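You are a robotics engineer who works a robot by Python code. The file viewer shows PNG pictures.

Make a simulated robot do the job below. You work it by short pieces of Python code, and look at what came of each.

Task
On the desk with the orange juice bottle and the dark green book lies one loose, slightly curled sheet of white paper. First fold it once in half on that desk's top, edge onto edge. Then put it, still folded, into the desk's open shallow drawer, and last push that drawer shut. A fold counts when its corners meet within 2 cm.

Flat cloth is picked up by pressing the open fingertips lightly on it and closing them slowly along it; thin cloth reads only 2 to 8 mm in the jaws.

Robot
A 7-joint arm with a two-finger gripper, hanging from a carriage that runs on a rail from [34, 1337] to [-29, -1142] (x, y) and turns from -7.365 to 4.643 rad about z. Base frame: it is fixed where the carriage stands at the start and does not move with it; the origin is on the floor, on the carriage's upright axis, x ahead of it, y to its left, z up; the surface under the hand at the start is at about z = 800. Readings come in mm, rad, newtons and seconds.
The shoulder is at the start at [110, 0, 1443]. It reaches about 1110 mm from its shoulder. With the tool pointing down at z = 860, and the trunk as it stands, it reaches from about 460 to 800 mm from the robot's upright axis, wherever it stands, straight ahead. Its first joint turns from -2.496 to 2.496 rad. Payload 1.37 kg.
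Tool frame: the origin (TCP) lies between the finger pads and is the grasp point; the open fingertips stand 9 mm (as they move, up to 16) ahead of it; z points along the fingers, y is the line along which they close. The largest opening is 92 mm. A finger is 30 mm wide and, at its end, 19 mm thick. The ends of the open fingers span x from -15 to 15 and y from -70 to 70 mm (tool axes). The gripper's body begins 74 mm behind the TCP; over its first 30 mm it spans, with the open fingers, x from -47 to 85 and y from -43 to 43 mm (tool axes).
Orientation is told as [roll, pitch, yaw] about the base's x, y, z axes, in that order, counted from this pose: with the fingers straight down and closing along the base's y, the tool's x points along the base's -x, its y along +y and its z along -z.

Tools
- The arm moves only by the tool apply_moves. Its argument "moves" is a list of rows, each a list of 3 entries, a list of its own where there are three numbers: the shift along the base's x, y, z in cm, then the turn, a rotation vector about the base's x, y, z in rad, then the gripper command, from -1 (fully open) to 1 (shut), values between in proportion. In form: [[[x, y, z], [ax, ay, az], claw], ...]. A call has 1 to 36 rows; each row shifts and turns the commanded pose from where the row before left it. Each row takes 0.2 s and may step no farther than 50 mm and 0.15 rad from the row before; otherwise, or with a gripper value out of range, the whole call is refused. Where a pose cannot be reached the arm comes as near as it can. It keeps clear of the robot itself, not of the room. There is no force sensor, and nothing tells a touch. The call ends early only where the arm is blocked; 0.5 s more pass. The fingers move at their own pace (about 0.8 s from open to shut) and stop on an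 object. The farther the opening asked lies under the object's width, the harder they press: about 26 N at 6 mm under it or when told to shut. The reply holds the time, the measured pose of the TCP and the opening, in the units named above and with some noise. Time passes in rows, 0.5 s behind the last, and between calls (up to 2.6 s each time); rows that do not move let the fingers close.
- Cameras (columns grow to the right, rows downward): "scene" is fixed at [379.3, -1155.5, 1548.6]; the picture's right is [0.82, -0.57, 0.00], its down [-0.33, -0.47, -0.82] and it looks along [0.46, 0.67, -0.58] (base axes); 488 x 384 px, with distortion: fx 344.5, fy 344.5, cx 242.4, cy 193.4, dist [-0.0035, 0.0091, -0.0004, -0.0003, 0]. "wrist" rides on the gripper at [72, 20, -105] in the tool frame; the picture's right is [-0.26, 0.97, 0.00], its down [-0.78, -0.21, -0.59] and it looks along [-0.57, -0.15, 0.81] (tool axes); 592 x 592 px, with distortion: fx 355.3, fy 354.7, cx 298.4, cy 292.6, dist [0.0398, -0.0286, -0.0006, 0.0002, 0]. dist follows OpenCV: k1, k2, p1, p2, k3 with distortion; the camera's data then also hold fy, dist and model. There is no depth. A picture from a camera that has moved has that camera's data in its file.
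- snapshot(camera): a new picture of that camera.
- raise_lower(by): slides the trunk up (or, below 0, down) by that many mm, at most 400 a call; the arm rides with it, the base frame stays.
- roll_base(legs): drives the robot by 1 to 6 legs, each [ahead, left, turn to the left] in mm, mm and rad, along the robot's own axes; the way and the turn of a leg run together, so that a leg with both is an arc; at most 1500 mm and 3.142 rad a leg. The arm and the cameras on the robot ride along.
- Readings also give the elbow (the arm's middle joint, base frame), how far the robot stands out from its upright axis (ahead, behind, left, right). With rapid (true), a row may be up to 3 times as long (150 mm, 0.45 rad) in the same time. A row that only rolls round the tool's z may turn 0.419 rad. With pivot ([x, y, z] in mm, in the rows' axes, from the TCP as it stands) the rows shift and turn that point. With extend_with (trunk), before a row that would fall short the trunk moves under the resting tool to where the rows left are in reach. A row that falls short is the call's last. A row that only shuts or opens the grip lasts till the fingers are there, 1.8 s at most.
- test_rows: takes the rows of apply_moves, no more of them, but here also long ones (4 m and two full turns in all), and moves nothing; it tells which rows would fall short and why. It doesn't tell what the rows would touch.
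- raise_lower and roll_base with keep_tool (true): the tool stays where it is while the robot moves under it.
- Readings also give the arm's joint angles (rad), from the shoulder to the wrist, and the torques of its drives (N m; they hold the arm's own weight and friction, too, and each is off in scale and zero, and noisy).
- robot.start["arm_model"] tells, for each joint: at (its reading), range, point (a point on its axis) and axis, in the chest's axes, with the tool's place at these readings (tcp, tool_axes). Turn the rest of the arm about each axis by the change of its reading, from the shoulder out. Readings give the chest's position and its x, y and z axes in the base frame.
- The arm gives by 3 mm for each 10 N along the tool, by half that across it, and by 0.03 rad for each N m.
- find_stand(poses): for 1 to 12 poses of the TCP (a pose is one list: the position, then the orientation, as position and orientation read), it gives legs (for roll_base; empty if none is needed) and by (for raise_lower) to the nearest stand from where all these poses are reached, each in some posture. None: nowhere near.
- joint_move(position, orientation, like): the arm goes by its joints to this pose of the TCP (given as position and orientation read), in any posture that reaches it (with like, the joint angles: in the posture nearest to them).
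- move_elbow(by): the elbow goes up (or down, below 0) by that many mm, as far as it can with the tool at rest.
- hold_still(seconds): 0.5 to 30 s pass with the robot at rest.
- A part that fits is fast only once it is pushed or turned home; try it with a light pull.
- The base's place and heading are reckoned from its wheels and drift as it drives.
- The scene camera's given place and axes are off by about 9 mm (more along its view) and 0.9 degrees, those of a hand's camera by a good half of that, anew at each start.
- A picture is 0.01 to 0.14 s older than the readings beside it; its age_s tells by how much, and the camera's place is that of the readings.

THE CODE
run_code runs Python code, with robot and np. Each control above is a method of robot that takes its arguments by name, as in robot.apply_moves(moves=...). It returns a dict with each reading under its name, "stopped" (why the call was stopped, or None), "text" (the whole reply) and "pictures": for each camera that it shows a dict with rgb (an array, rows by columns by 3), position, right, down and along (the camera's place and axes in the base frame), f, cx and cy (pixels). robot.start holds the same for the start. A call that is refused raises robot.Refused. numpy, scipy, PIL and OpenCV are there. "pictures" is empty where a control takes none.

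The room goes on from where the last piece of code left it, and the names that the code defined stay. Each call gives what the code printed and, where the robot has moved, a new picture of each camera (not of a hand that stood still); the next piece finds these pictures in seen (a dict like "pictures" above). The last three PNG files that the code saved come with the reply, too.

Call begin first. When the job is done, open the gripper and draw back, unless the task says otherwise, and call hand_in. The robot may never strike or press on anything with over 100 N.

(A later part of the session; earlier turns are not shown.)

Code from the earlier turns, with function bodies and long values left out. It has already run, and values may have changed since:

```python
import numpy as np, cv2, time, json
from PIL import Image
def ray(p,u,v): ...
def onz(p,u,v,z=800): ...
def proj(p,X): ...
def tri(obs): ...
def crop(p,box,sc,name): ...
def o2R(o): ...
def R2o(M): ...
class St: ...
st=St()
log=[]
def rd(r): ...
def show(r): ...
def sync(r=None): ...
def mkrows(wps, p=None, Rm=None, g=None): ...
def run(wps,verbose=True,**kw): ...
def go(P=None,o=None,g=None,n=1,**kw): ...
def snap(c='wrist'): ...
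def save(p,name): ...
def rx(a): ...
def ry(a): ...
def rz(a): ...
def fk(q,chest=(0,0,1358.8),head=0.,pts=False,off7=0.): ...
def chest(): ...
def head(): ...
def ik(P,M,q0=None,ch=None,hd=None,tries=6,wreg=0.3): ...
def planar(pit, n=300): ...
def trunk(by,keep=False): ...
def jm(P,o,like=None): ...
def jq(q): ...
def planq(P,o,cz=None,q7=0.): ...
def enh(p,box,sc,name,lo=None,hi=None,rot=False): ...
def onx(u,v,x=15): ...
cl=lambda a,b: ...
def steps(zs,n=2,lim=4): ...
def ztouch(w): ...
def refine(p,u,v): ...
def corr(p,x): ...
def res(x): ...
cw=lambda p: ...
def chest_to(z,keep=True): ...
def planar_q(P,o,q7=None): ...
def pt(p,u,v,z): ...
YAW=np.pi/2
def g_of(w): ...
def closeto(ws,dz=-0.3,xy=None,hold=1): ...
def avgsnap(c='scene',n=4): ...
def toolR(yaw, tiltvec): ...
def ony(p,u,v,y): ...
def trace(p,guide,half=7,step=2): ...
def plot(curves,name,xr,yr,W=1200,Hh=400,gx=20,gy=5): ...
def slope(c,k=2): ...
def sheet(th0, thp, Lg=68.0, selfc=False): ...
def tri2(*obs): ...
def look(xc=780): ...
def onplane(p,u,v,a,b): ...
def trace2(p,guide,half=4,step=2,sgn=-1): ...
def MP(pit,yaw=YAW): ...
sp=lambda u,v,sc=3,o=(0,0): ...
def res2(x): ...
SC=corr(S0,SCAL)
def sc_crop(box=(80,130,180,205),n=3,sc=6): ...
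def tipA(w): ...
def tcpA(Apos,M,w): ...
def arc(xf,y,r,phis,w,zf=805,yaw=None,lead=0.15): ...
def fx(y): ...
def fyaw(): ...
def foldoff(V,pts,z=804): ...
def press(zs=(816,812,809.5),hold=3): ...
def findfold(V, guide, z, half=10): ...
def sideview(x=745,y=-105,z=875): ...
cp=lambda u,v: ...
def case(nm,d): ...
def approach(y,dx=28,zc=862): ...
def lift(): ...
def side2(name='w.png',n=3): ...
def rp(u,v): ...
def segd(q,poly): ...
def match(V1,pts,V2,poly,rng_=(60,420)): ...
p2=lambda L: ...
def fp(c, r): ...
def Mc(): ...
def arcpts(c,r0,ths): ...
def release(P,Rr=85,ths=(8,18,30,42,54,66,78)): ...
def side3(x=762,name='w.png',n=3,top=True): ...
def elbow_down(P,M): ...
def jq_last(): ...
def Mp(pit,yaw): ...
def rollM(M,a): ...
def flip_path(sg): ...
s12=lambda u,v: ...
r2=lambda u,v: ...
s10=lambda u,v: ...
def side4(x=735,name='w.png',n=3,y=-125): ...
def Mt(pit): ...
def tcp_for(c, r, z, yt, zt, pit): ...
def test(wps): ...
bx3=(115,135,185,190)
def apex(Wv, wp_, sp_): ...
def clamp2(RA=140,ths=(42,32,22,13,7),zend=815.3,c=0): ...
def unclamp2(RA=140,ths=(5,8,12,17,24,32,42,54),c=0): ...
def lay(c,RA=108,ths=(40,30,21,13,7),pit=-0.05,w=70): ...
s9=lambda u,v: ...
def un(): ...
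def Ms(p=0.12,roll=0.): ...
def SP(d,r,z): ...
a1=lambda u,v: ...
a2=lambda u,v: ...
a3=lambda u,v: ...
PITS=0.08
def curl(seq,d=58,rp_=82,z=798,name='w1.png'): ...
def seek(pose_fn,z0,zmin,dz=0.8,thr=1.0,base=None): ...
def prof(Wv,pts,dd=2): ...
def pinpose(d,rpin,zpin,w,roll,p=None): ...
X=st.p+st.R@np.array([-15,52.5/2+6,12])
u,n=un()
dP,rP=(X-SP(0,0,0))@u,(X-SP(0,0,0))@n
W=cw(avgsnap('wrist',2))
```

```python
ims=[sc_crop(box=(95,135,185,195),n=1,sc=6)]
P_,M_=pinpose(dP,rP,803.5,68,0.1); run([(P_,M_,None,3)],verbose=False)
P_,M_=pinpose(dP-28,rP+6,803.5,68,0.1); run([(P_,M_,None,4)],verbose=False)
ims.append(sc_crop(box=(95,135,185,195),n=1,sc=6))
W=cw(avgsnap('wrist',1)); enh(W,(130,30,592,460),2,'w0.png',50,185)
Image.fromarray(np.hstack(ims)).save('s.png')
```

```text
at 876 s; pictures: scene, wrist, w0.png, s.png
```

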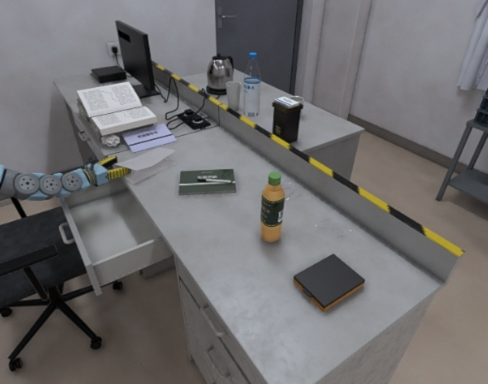

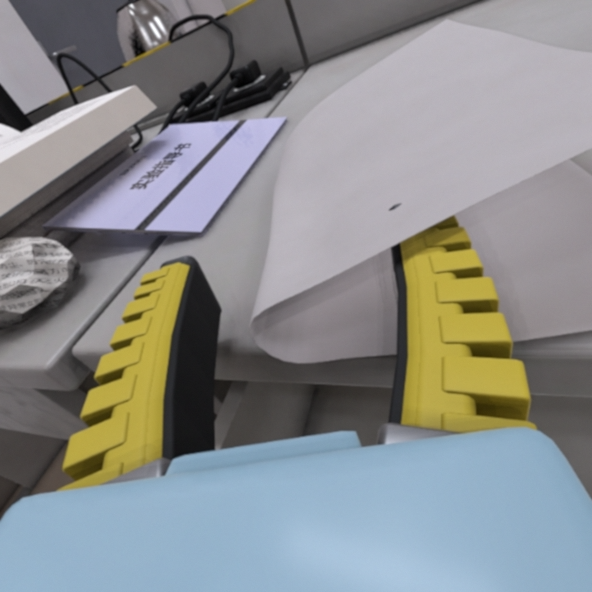

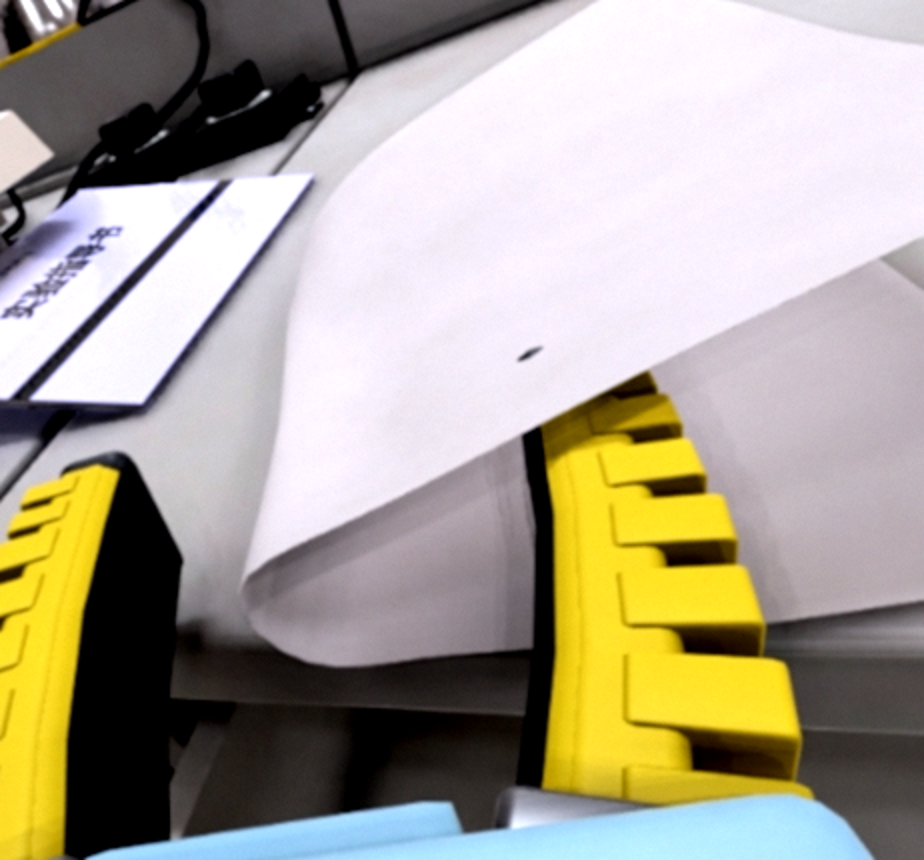

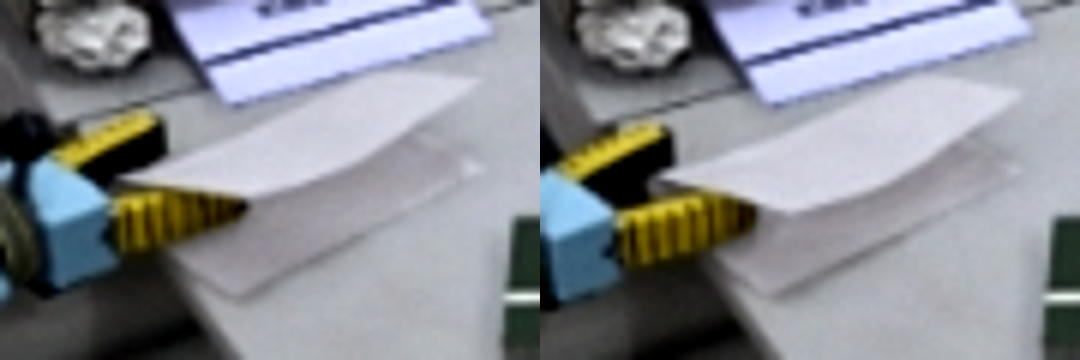

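```python
P_,M_=pinpose(dP-70,rP+6,803.5,68,0.1); run([(P_,M_,None,8)],verbose=False)
go(SP(-55,45,822),Ms(),n=5,g=-1)
robot.hold_still(seconds=1)
V2=cw(avgsnap('wrist',3)); enh(V2,(130,0,592,330),2.6,'w1.png',50,185)
Image.fromarray(sc_crop(box=(95,135,185,195),n=3,sc=11)).save('s.png')
```

```text
t 879.5 pos [604.6, 71.7, 823.2] ori [0.013, 1.453, -2.843] w 91.9 stop None
  q [0.363, -0.061, -0.112, 0.312, 1.82, -0.218, 0.888] tau [-0.28, 9.77, -6.91, 8.28, 0.71, -0.97, -0.26] elbow [162.7, 41.0, 957.8] trunk [-379.0, 202.0]
at 881 s; pictures: scene, wrist, w1.png, s.png
```

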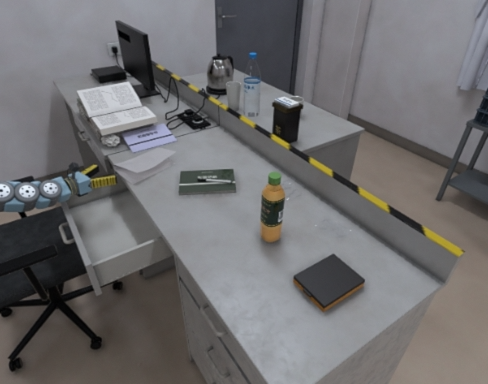

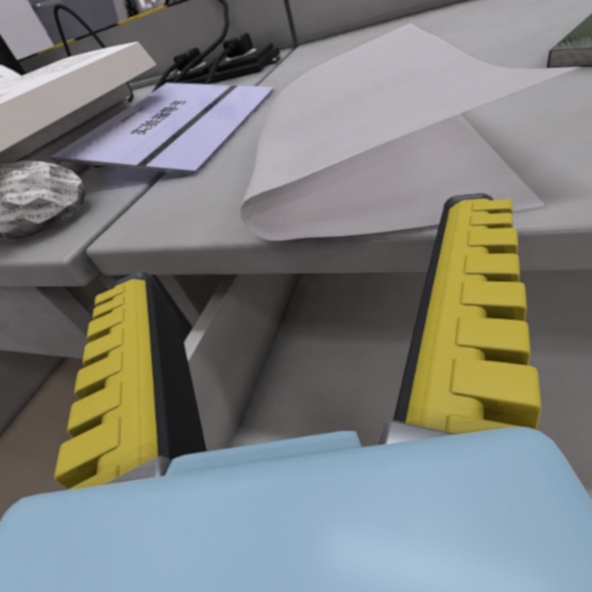

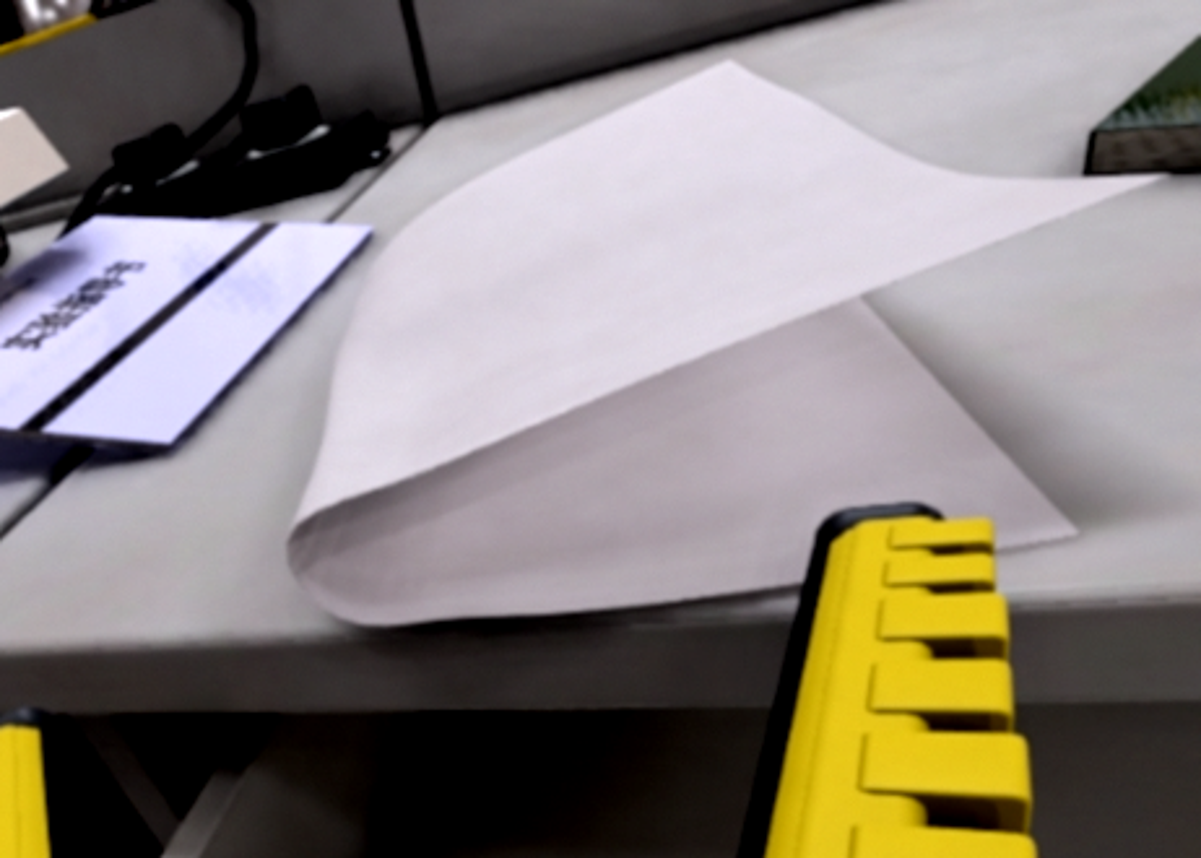

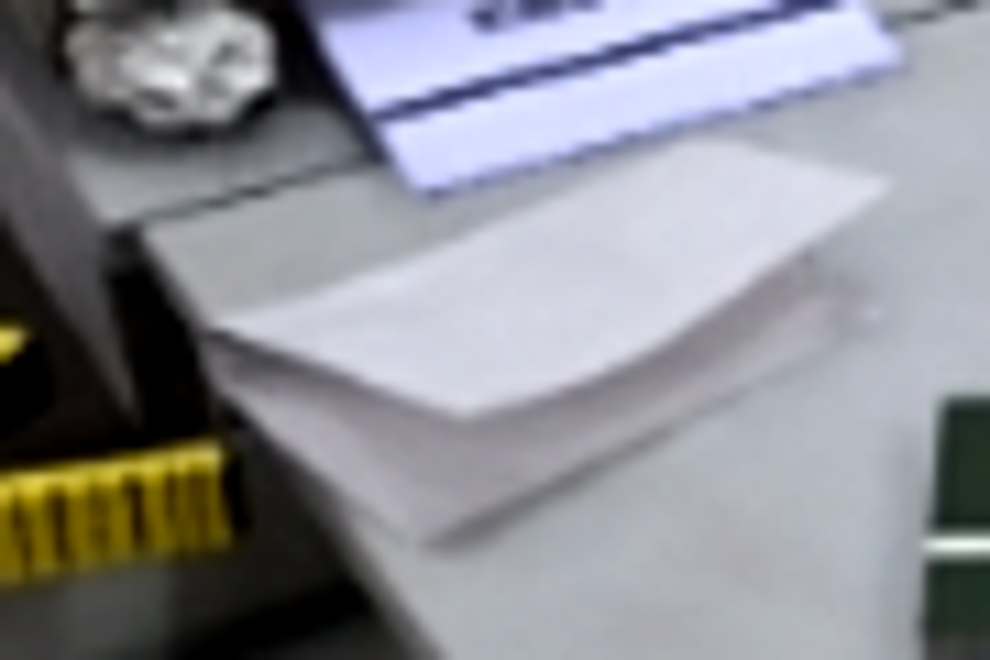

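```python
a2=lambda u,v:sp(u,v,2.6,(130,0)); s11=lambda u,v:sp(u,v,11,(95,135))
tn=tri([(V2,*a2(1170,175)),(SC,*s11(468,418))]); tf=tri([(V2,*a2(730,61)),(SC,*s11(890,180))]); bn=onz(V2,*a2(1079,533),801); an=tri([(V2,*a2(295,527)),(SC,*s11(205,328))])
print('top near',tn,'top far',tf,'bottom near',bn,onz(SC,*s11(418,545),801),'bottom far',onz(SC,*s11(882,315),801),'apex near',an)
for u_,v_ in [(1079,533),(800,585),(560,616),(390,627),(330,610),(295,575),(287,545),(300,520),(400,483),(600,397),(860,294),(1170,175)]:
    X=onplane(V2,*a2(u_,v_),an[0],bn); print(round(np.linalg.norm((X-bn)[:2])),round(X[2]),end=' | ')
```

```text
top near (array([697.729, -28.972, 847.159]), [2.3, 2.3]) top far (array([891.479,  42.157, 845.739]), [0.1, 0.1]) bottom near [677.658 -20.471 801.   ] [671.969 -27.822 801.   ] bottom far [874.154  23.93  801.   ] apex near (array([648.469, 106.601, 832.68 ]), [2.5, 2.5])
0 801 | 46 802 | 89 806 | 121 811 | 131 817 | 135 826 | 134 832 | 130 836 | 111 839 | 76 845 | 38 850 | 1 856 |
at 881 s; pictures: none, as the robot has not moved
```

```python
go(SP(-55,45,960),n=6,verbose=False)
fold=[np.array([640.,120.3]),np.array([839.,168.3])]; yw=fyaw()-np.pi/2; print(yw)
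M=Mp(-0.4,yw); P_=[*fp(0,40),960]
q,e=ik(np.array(P_),M,q0=[0.3,0.2,-0.4,0.3,-0.8,-0.55,1.3],ch=np.array([0,0,1420.]),tries=1,wreg=0.02); print(P_,q.round(2),e)
jm(P_,M,q); print(chest())
```

```text
-1.334111312366899
[np.float64(748.879254195246), np.float64(105.41517531554294), 960] [ 0.16  0.33 -0.38  0.19 -0.83 -0.63  1.59] 1.7690661622149488e-05
t 887.3 pos [748.7, 105.2, 961.1] ori [0.004, -0.397, -1.333] w 91.9 stop None
  q [0.098, 0.319, -0.325, 0.182, -0.768, -0.602, 1.623] tau [-0.88, 27.56, -6.94, 7.24, -0.87, -0.09, -0.21] elbow [503.4, 139.2, 1207.0] trunk [-379.0, 202.0]
[   1.8    0.6 1461.9]
at 887 s; pictures: scene, wrist
```

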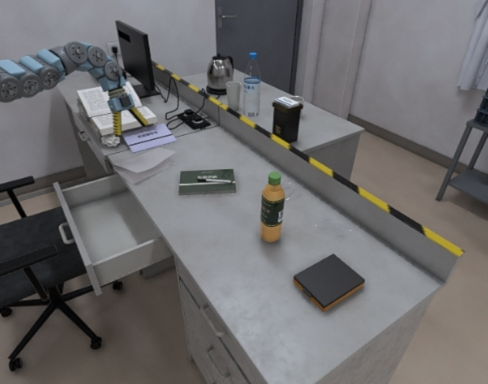

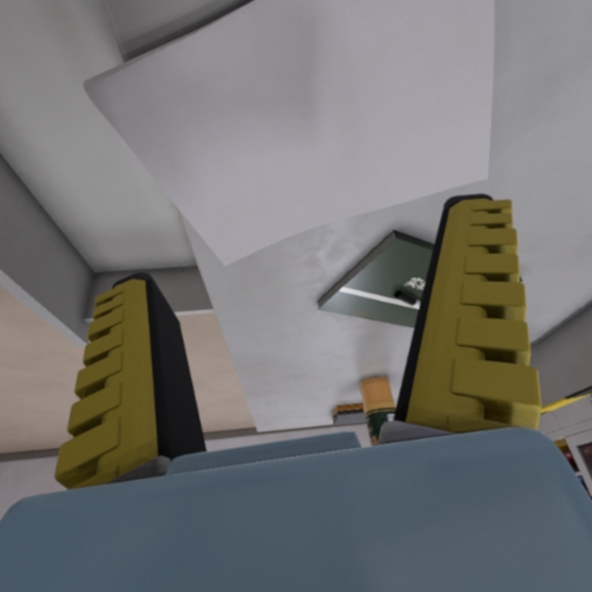

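```python
trunk(-60)
def settle(zt=815.2):
    for i in range(3):
        r=log[-1]; e=r['position'][2]-zt
        if e<0.9: break
        run([(st.p-[0,0,min(e,2.5)],None,None,1)],verbose=False)
    print('settled',log[-1]['position'],st.p[2],log[-1]['joint torques'][1])
M=Mp(-0.4,yw)
run([([*fp(6,100),880],M,None,5),([*fp(6,104),850],None,None,4),([*fp(6,106),828],None,None,4),([*fp(6,106),819],None,None,3),([*fp(6,106),815.5],None,None,2)])
settle()
W=cw(avgsnap('wrist',2)); enh(W,(0,0,592,460),2,'w1.png',60,185)
Image.fromarray(sc_crop(box=(95,135,185,195),n=3,sc=11)).save('s.png')
```

```text
t 888.7 pos [749.1, 105.8, 901.5] ori [0.002, -0.397, -1.333] w 91.9 stop None
  q [0.124, 0.323, -0.34, 0.173, -0.775, -0.6, 1.639] tau [-0.65, 26.05, -8.07, 7.71, -0.88, -0.08, -0.27] elbow [504.1, 135.8, 1151.3] trunk [-319.0, 262.0]
t 892.8 pos [771.1, 42.5, 815.8] ori [0.002, -0.397, -1.333] w 91.9 stop None
  q [0.084, 0.372, -0.206, 0.052, -0.585, -0.469, 1.738] tau [-0.21, 27.52, -4.97, 6.49, -0.91, 0.05, -0.26] elbow [544.1, 85.8, 1137.4] trunk [-319.0, 262.0]
settled [771.1, 42.5, 815.8] 815.5 27.52
at 893 s; pictures: scene, wrist, w1.png, s.png
```

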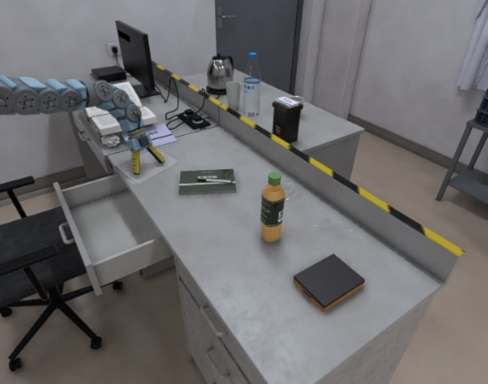

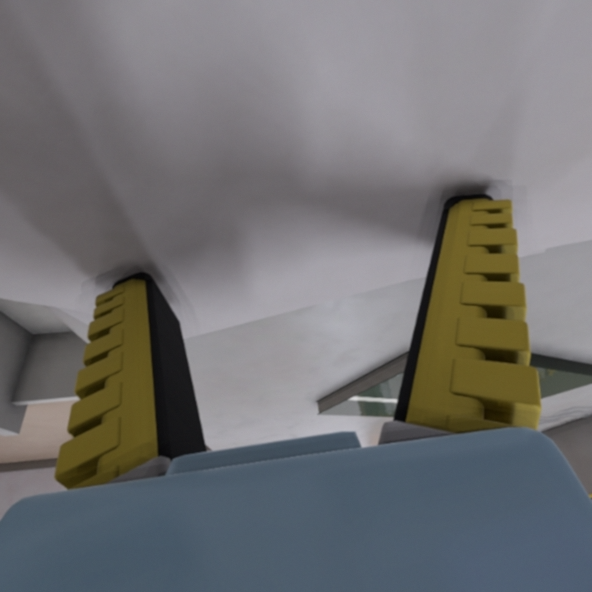

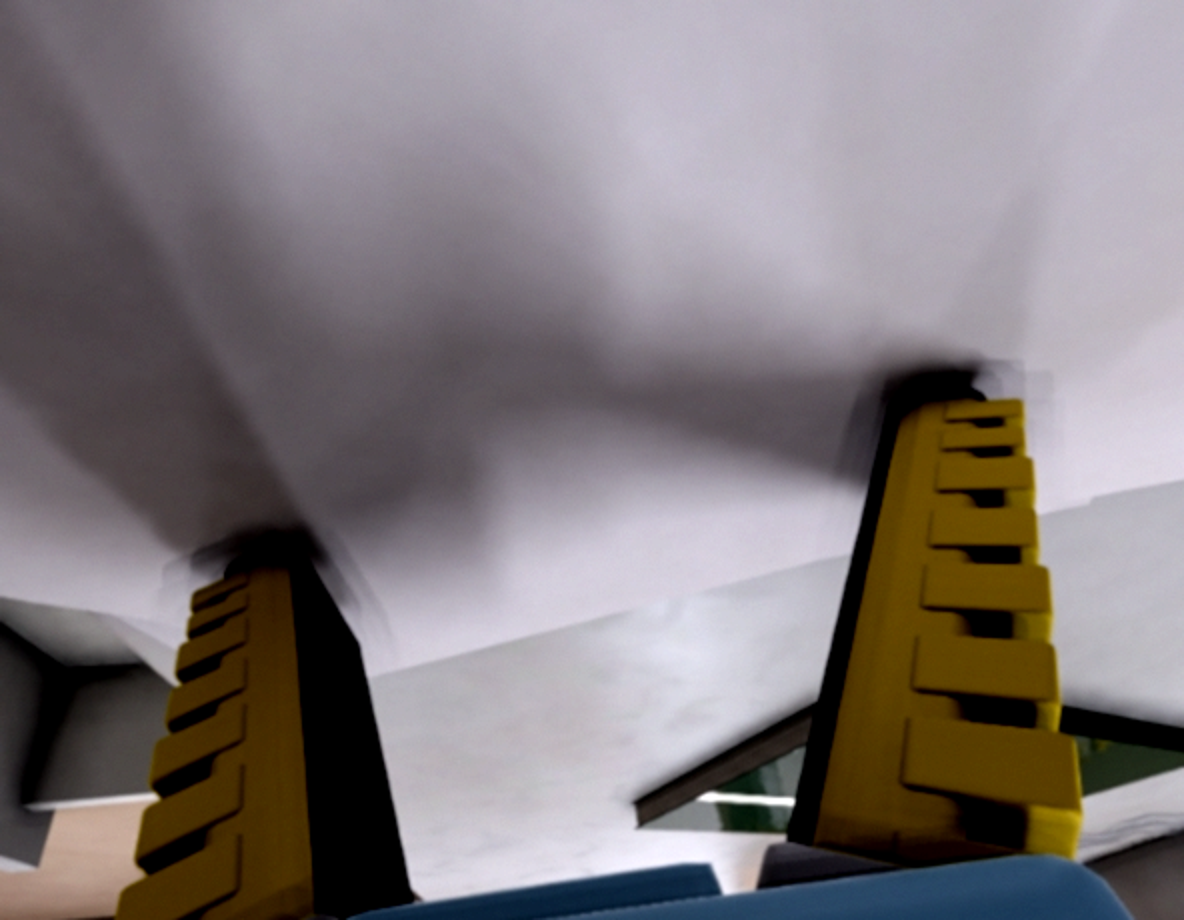

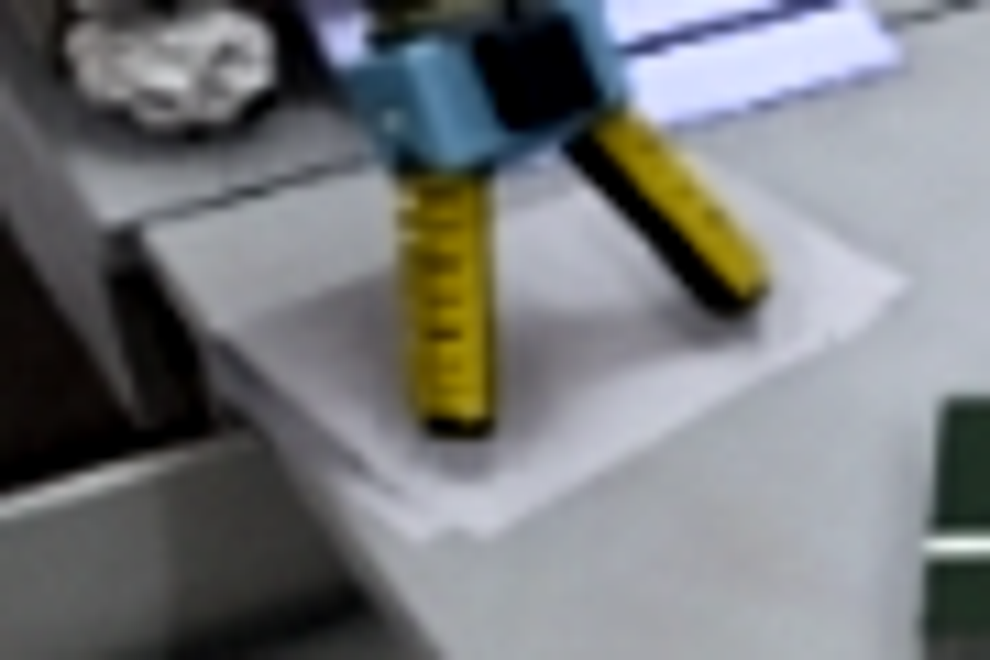

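```python
C=np.array([785,78.]); wp=[]
for a_ in np.linspace(yw,0,8):
    nn=np.array([np.cos(a_),np.sin(a_)]); tt=np.array([-np.sin(a_),np.cos(a_)])
    wp.append(([*(C+32*nn+6*tt),st.p[2]-0.5],Mp(-0.4,a_),None,5))
for k in range(0,8,2):
    run(wp[k:k+2],verbose=False); print(log[-1]['position'],log[-1]['joint torques'][1])
fold=[np.array([711.,-27]),np.array([711.,183])]; yw=0.
unclamp2(RA=123,ths=(5,8,12,17,24,34,46))
Image.fromarray(sc_crop(box=(110,120,190,190),n=2,sc=10)).save('s.png')
go([700,75,955],Mp(-0.3,yw),n=6,verbose=False)
T=cw(avgsnap('wrist',3)); enh(T,(0,0,592,470),2,'w0.png',110,185)
print(chest())
V=side4(x=745,y=-118)
```

```text
!! time: 893.8
position: [780.3, 44.5, 814.9]
orientation: [0.002, -0.397, -1.333]
width: 91.9
joint angles: [-0.168, 0.405, -0.045, 0.009, -0.449, -0.429, 1.721]
joint torques: [-0.62, 30.51, -1.52, 5.95, -0.85, -0.12, -0.14]
elbow: [558.0, 105.6, 1155.5]
out of reach, approached as far as the arm can: row 3 (row 3: the arm can't take that pose from this posture; short by 7.0 mm and 0.0 rad)
joints allow a turn about the tool's z of: [1.222, -4.712]
trunk travel left (down, up): [-319.0, 262.0]
robot x, y, heading: [4.7, -3.5, -0.001]
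stands out: [853.0, 140.0, 204.0, 120.0]
chest position: [-0.2, 0.8, 1403.3]
chest axes: [[1.0, 0.0001, -0.0001], [-0.0001, 1.0, 0.0001], [0.0001, -0.0001, 1.0]]
[780.3, 44.5, 814.9] 30.51
[812.5, 59.9, 816.0] 30.19
[817.4, 71.5, 814.9] 28.54
[817.4, 83.3, 815.3] 27.58
t 907.2 pos [778.5, 84.0, 895.7] ori [-0.002, -0.403, -0.003] w 91.9 stop None
  q [0.653, 0.604, -0.628, -0.209, -0.021, -0.159, 0.654] tau [-0.07, 17.98, 2.81, 5.44, -0.38, 0.47, -0.16] elbow [532.7, 31.3, 1290.1] trunk [-319.0, 262.0]
!! time: 908.0
position: [768.3, 82.2, 905.1]
orientation: [0.005, -0.387, -0.004]
width: 91.9
joint angles: [0.586, 0.654, -0.641, -0.255, 0.333, -0.129, 0.443]
joint torques: [-0.58, 18.73, 5.75, 5.05, -0.26, 0.61, -0.22]
elbow: [532.2, 49.4, 1312.5]
out of reach, approached as far as the arm can: row 2 (row 2: joint 2, 3 at its end (1 is at the shoulder); short by 18.0 mm and 0.017 rad)
joints allow a turn about the tool's z of: [2.443, -3.491]
trunk travel left (down, up): [-319.0, 262.0]
robot x, y, heading: [4.7, -3.5, -0.001]
stands out: [787.0, 140.0, 154.0, 177.0]
chest position: [-0.8, -0.0, 1399.6]
chest axes: [[1.0, 0.0001, 0.0], [-0.0001, 1.0, 0.0001], [0.0, -0.0001, 1.0]]
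[  -0.8   -0.  1399.6]
!! time: 908.2
position: [768.2, 81.9, 905.1]
orientation: [0.002, -0.385, -0.003]
width: 91.9
joint angles: [0.585, 0.654, -0.641, -0.255, 0.332, -0.131, 0.443]
joint torques: [-0.99, 18.83, 5.91, 5.05, -0.26, 0.66, -0.06]
elbow: [532.2, 49.4, 1312.5]
out of reach, approached as far as the arm can: row 1 (row 1: joint 2, 3 at its end (1 is at the shoulder); short by 28.0 mm and 0.0 rad)
joints allow a turn about the tool's z of: [2.443, -3.491]
trunk travel left (down, up): [-319.0, 262.0]
robot x, y, heading: [4.7, -3.5, -0.001]
stands out: [787.0, 140.0, 153.0, 177.0]
chest position: [-0.8, -0.1, 1399.7]
chest axes: [[1.0, 0.0, 0.0], [0.0, 1.0, 0.0], [0.0, 0.0, 1.0]]
!! time: 908.8
position: [766.0, 76.4, 905.6]
orientation: [-0.018, -0.367, 0.067]
width: 91.9
joint angles: [0.599, 0.654, -0.634, -0.253, 0.379, -0.136, 0.309]
joint torques: [0.12, 18.43, 7.54, 4.0, -0.17, -0.13, -0.11]
elbow: [532.3, 44.6, 1314.6]
out of reach, approached as far as the arm can: row 1 (row 1: joint 2, 3 at its end (1 is at the shoulder); short by 10.0 mm and 0.07 rad)
joints allow a turn about the tool's z of: [2.618, -3.316]
trunk travel left (down, up): [-319.0, 262.0]
robot x, y, heading: [4.7, -3.5, -0.001]
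stands out: [789.0, 140.0, 146.0, 179.0]
chest position: [-0.8, 0.1, 1399.6]
chest axes: [[1.0, 0.0, 0.0], [0.0, 1.0, 0.0002], [0.0, -0.0002, 1.0]]
at 912 s; pictures: scene, wrist, s.png, w0.png, w.png
```

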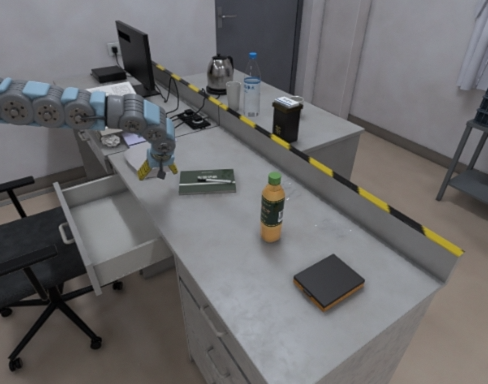

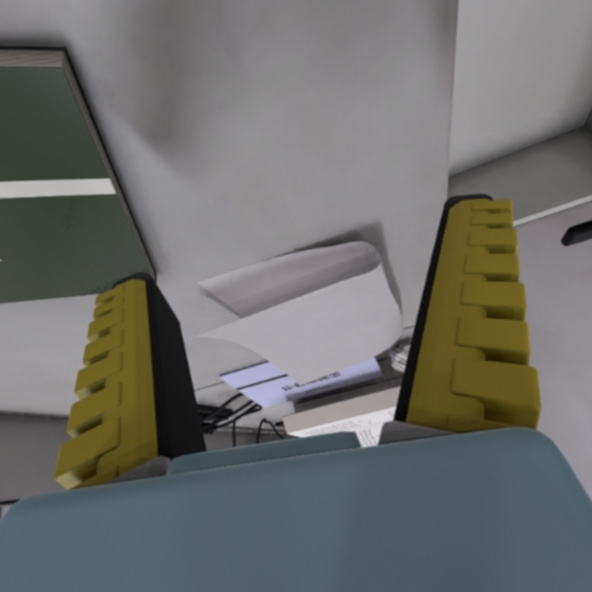

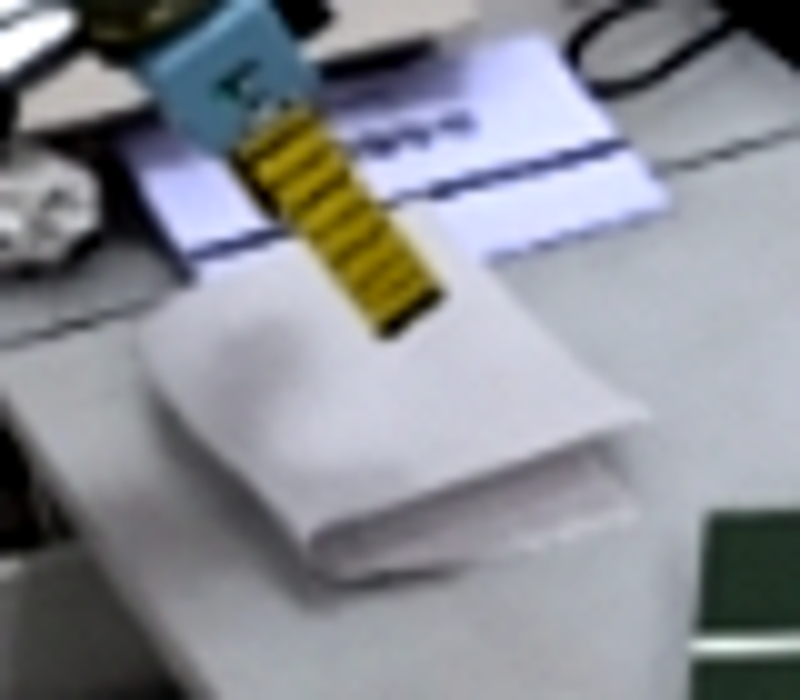

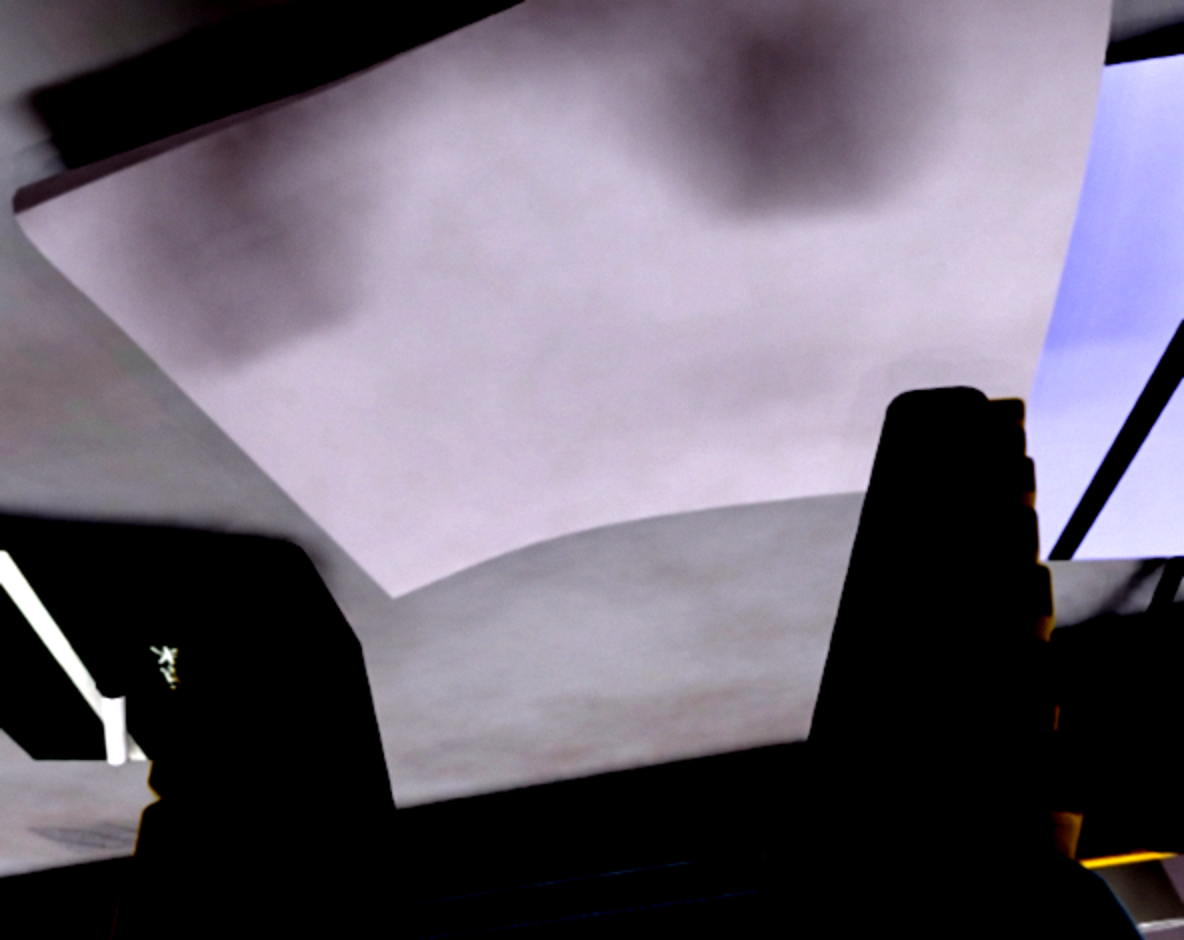

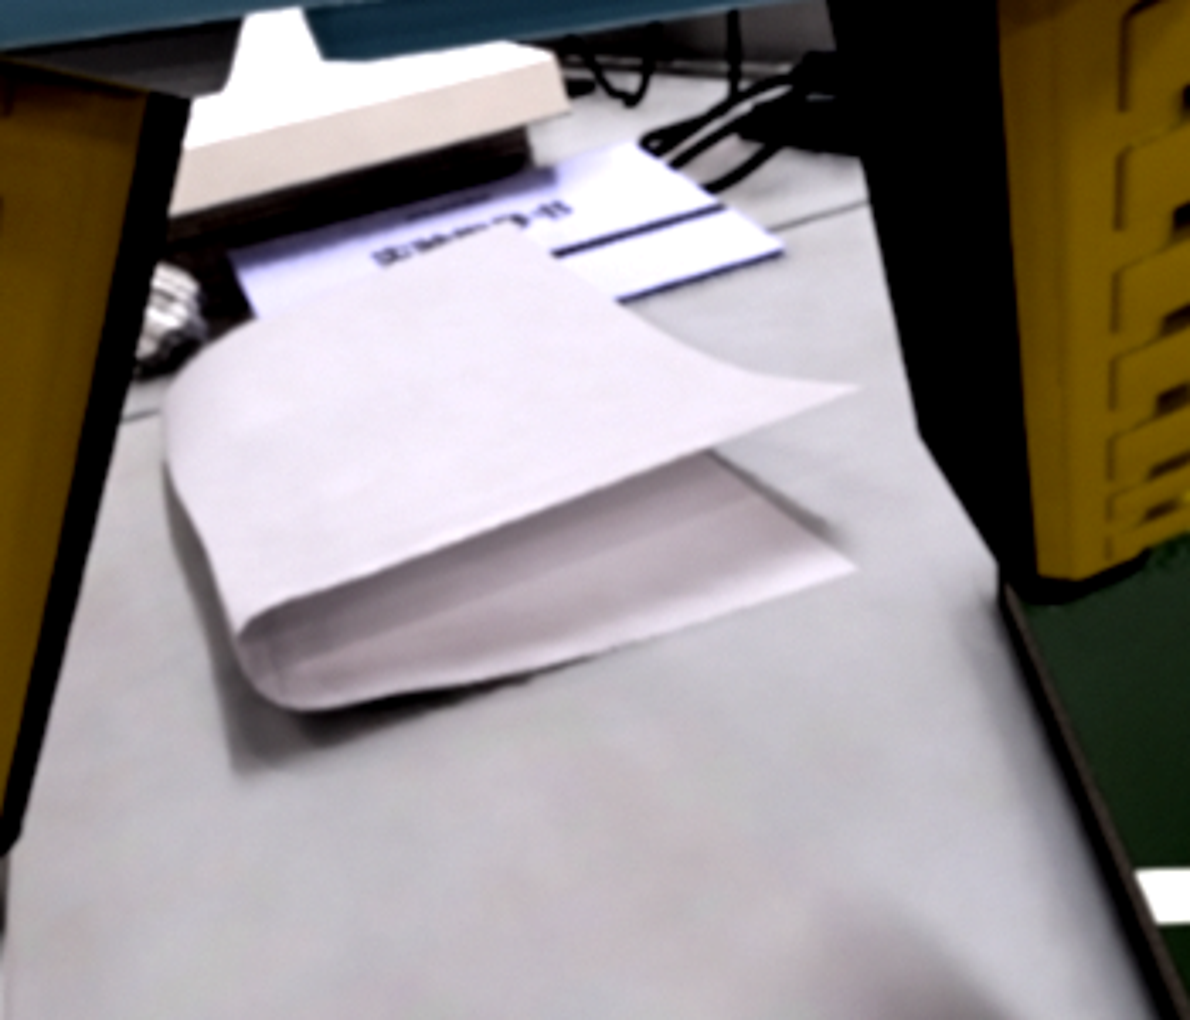

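```python
bn=onz(V,*rp(856,570),801); print('bottom near',bn)
s10b=lambda u,v:sp(u,v,10,(110,120))
print('scene bn',onz(SC,*s10b(640,515),801))
print('top near',tri([(V,*rp(862,388)),(T,*sp(393,597,2))]),'apex near',tri([(V,*rp(243,622)),(T,*sp(15,212,2))]))
print('top far',tri([(V,*rp(515,222)),(SC,*s10b(418,205))]))
print('fold far',tri([(V,*rp(165,455)),(SC,*s10b(140,362))]))
for u_,v_ in [(856,570),(600,650),(400,697),(300,711),(255,685),(236,650),(243,622),(300,598),(500,523),(710,447),(862,388)]:
    X=ony(V,*rp(u_,v_),bn[1]+2); print(X[[0,2]].round(0),end=' ')
go([700,-100,930],MP(0,YAW),n=6,verbose=False)
go([735,60,915],MP(0,YAW),n=8)
T2=cw(avgsnap('wrist',2)); enh(T2,(0,0,592,470),2,'w0.png',60,185)
```

```text
bottom near [842.268 -30.597 801.   ]
scene bn [842.484 -29.897 801.   ]
top near (array([861.732,  -9.329, 832.177]), [0.5, 0.5]) apex near (array([714.946, -12.202, 829.314]), [1.4, 1.4])
top far (array([852.323, 192.591, 844.443]), [3.4, 3.4])
fold far (array([714.204, 192.589, 803.634]), [4.4, 4.4])
[844. 800.] [782. 804.] [740. 811.] [721. 816.] [714. 825.] [713. 833.] [716. 838.] [727. 839.] [767. 840.] [813. 840.] [849. 841.] t 915.7 pos [735.7, 58.2, 914.2] ori [0.002, 0.0, 1.567] w 91.9 stop None
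  q [0.616, 0.571, -0.51, -0.136, 0.134, -0.368, -1.23] tau [0.05, 21.59, 0.39, 7.34, -0.07, -0.07, -0.25] elbow [561.6, -2.3, 1302.8] trunk [-319.0, 262.0]
at 916 s; pictures: scene, wrist, w0.png
```

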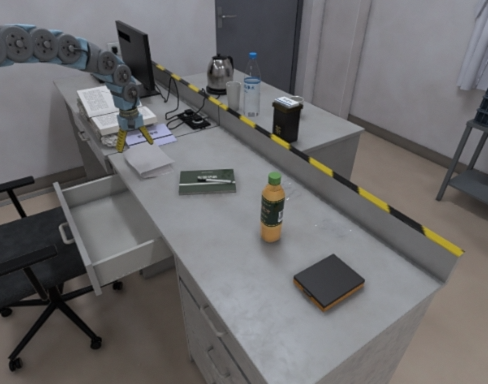

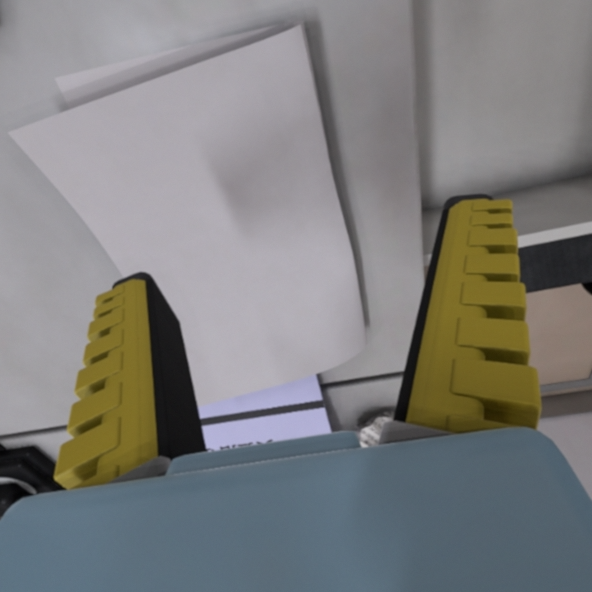

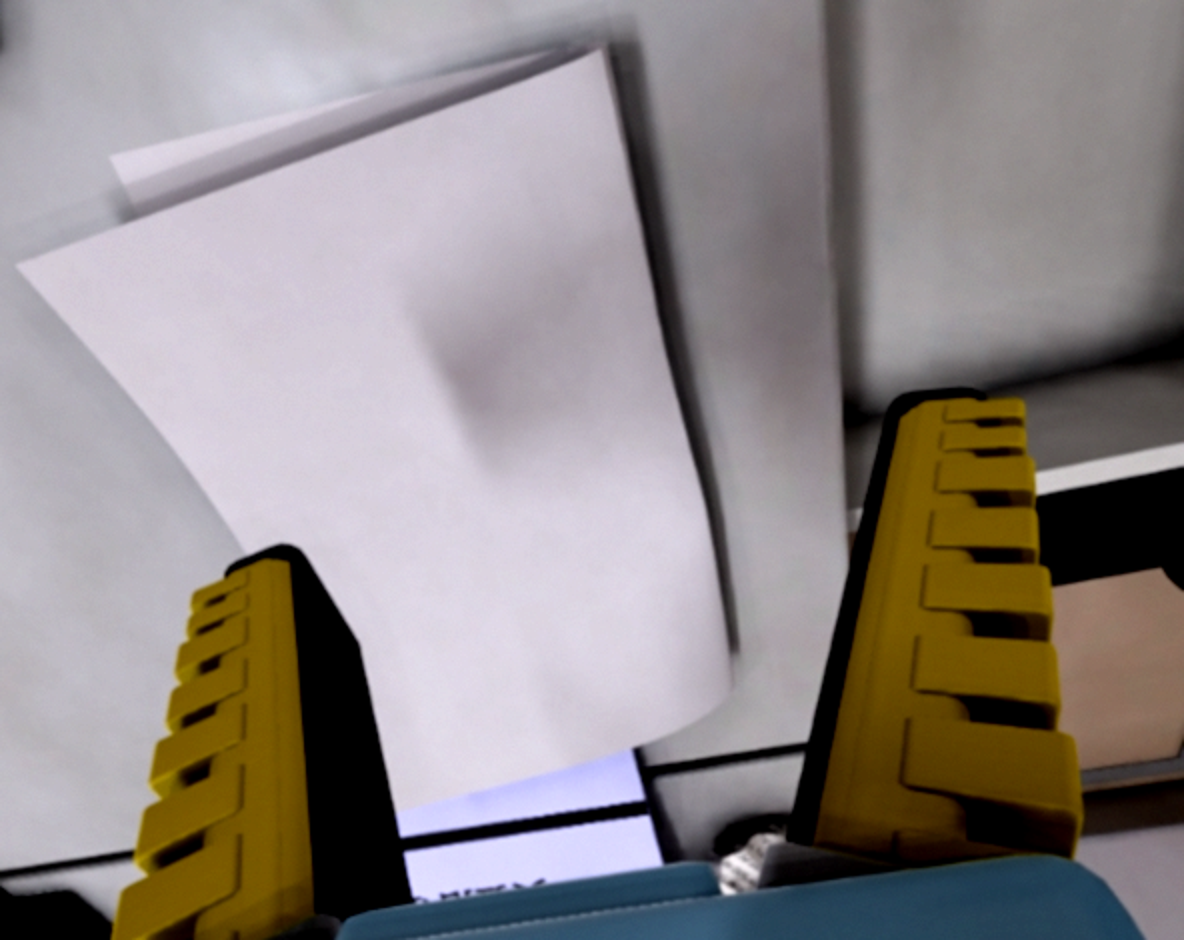

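```python
L2=[sp(*p,2) for p in [(603,47),(630,180),(655,310),(685,430),(707,510),(722,600),(731,690)]]
L3=np.array([rp(*p) for p in [(243,622),(232,625),(215,580),(203,545),(180,500),(166,465),(163,420)]])
print('apex near',tri([(V,*rp(243,622)),(T2,*sp(603,47,2))]))
X=match(T2,L2,V,L3,(120,330))
```

```text
apex near (array([715.194, -15.87 , 831.591]), [1.1, 1.1])
[714. -16. 833.] 0.0
[715.   5. 868.] 0.0
[715.  48. 800.] 0.0
[713.  82. 811.] 0.0
[712. 112. 812.] 0.0
[712. 181. 775.] 0.0
[717. 199. 811.] 2.0
at 916 s; pictures: none, as the robot has not moved
```

```python
yw=0.; fold=[np.array([711.,-16]),np.array([711.,194])]
def cpress(y,x0,x1=None,zs=(840,830,823,819),pit=-0.05,hold=3,pics=None):
    x1=x0 if x1 is None else x1
    wp=[([x0+53,y,866],Mt(pit),g_of(70),3)]
    for z in zs:
        f=np.clip((846-z)/(846-819),0,1); wp.append(([x0+(x1-x0)*f+53,y,z],None,None,3))
    r=run(wp+[(None,None,None,hold)],verbose=False); print(r['position'],r['width'],r['joint torques'][1])
    W=snap('wrist'); im=np.clip((W['rgb'][0:460,0:592].astype(float)-60)/125,0,1)*255
    if pics is not None: pics.append(np.hstack([im.astype(np.uint8)[:440],sc_crop(box=bx3,n=1,sc=8)]))
    return cw(W)
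def clift():
    x,y=st.p[:2]; run([([x,y,826],None,None,2),([x,y,840],None,None,3),([x,y,868],None,None,3),(None,None,None,2)],verbose=False)
test([([764,120,866],Mt(-0.05),None,1),([764,120,818],None,None,1),([750,0,818],None,None,1)])
go([755,110,890],Mt(-0.05),g=g_of(70),n=4,verbose=False)
pics=[]; W=cpress(120,711,710,pics=pics); Image.fromarray(np.vstack(pics)).save('w1.png')
```

```text
every row is in reach
[762.9, 119.2, 819.0] 70.5 27.02
at 921 s; pictures: scene, wrist, w1.png
```

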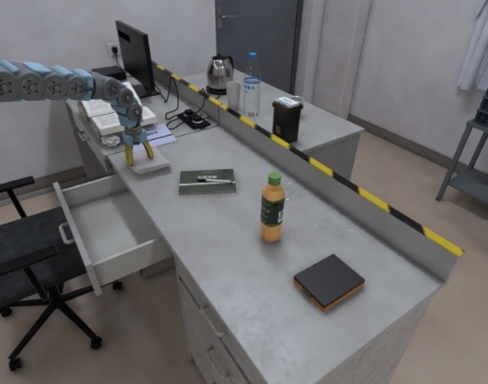

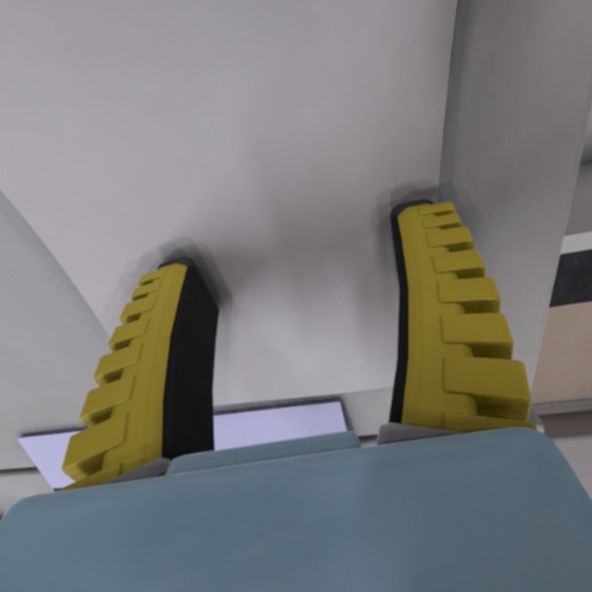

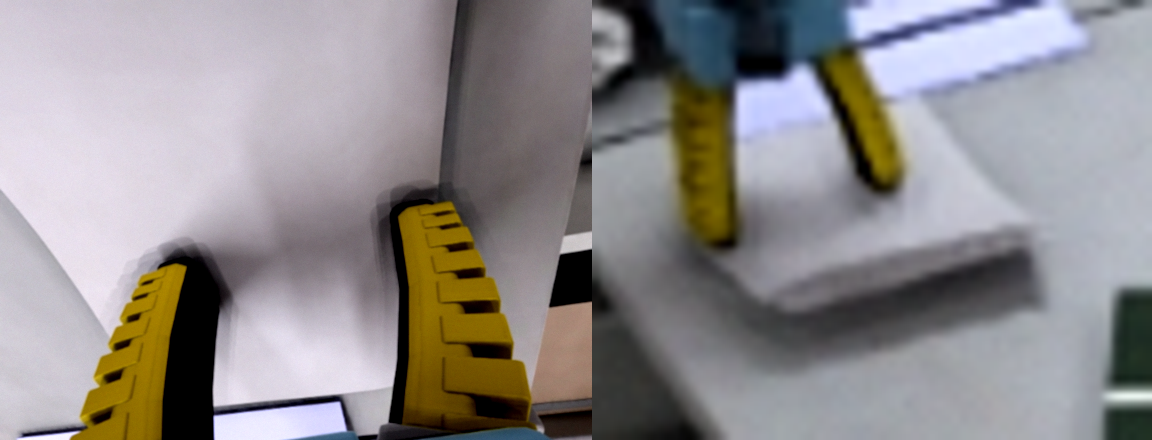

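```python
print([onz(W,u_,v_,z_).round(0) for u_,v_,z_ in [(457,0,812),(447,90,806),(441,180,802)]])
clift(); pics=[]
W=cpress(88,711,708,pics=pics); clift()
Wl=cw(snap('wrist')); enh(Wl,(0,0,592,460),1.5,'w0.png',60,185)
Image.fromarray(np.vstack(pics)).save('w1.png')
```

```text
[array([706.,  51., 812.]), array([707.,  71., 806.]), array([708.,  99., 802.])]
[762.6, 85.3, 818.5] 70.5 26.15
at 930 s; pictures: scene, wrist, w0.png, w1.png
```

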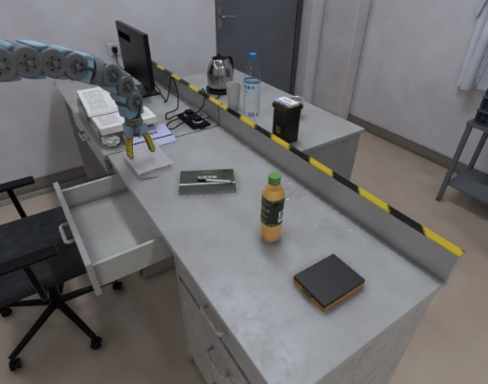

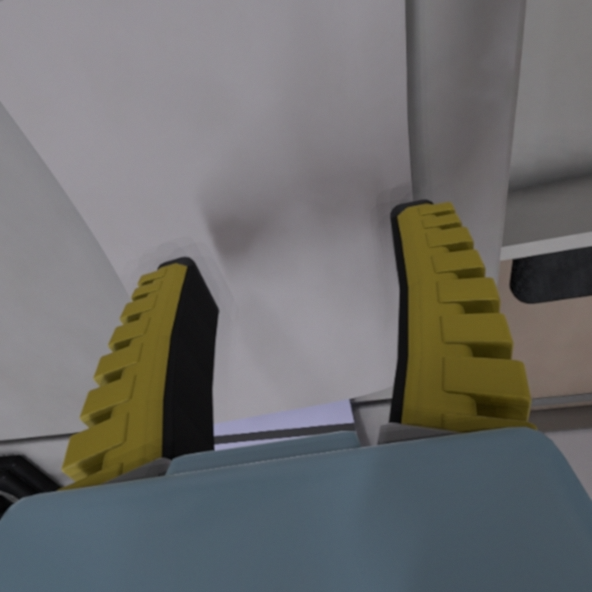

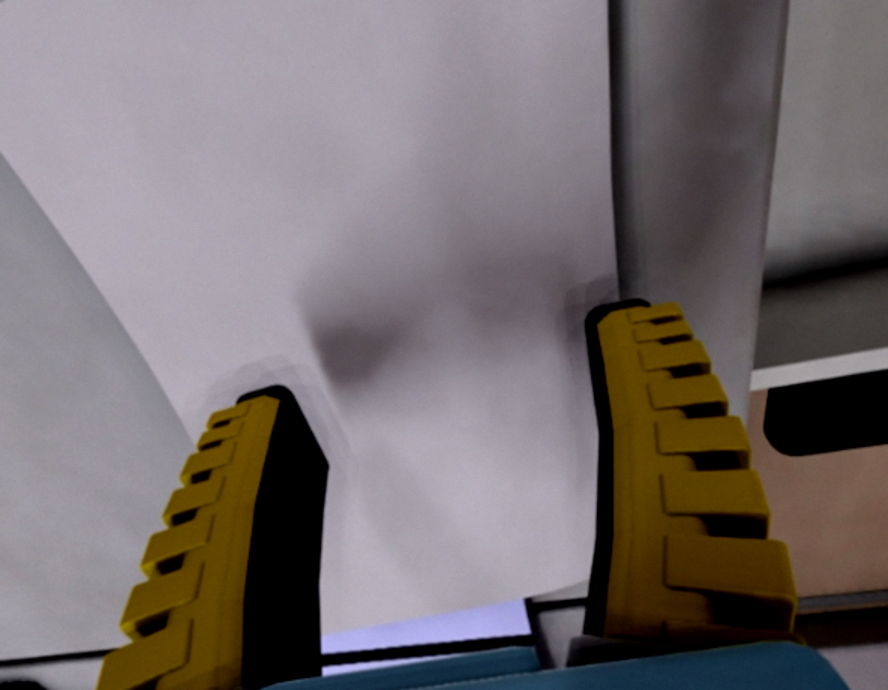

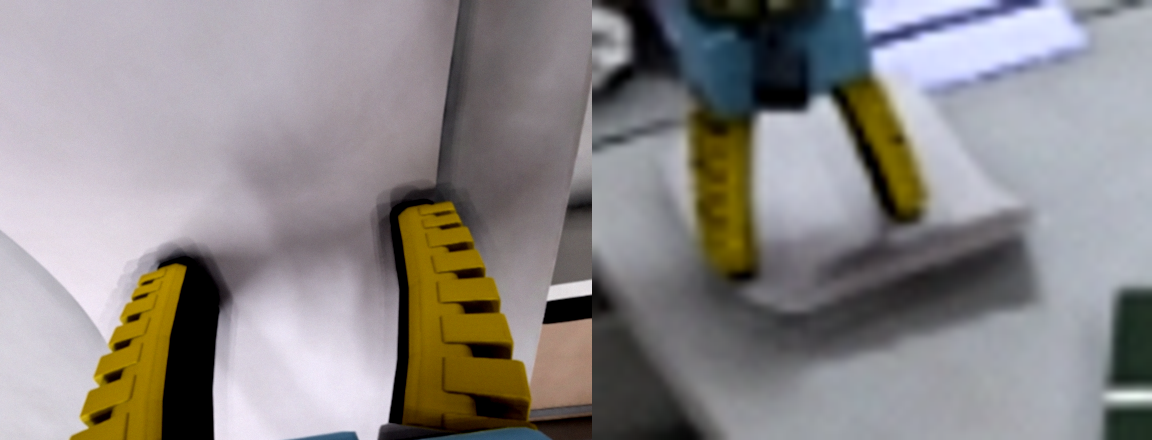

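```python
print([onz(Wl,u_,v_,z_).round(0) for u_,v_,z_ in [(406,0,825),(408,100,815),(413,195,810)]])
pics=[]
W=cpress(56,712,706,zs=(846,838,830,823,819),pics=pics); clift()
Wl=cw(snap('wrist')); enh(Wl,(0,0,592,460),1.5,'w0.png',60,185)
Image.fromarray(np.vstack(pics)).save('w1.png')
```

```text
[array([708.,  16., 825.]), array([708.,  46., 815.]), array([708.,  88., 810.])]
[760.2, 53.4, 820.2] 70.5 25.52
at 936 s; pictures: scene, wrist, w0.png, w1.png
```

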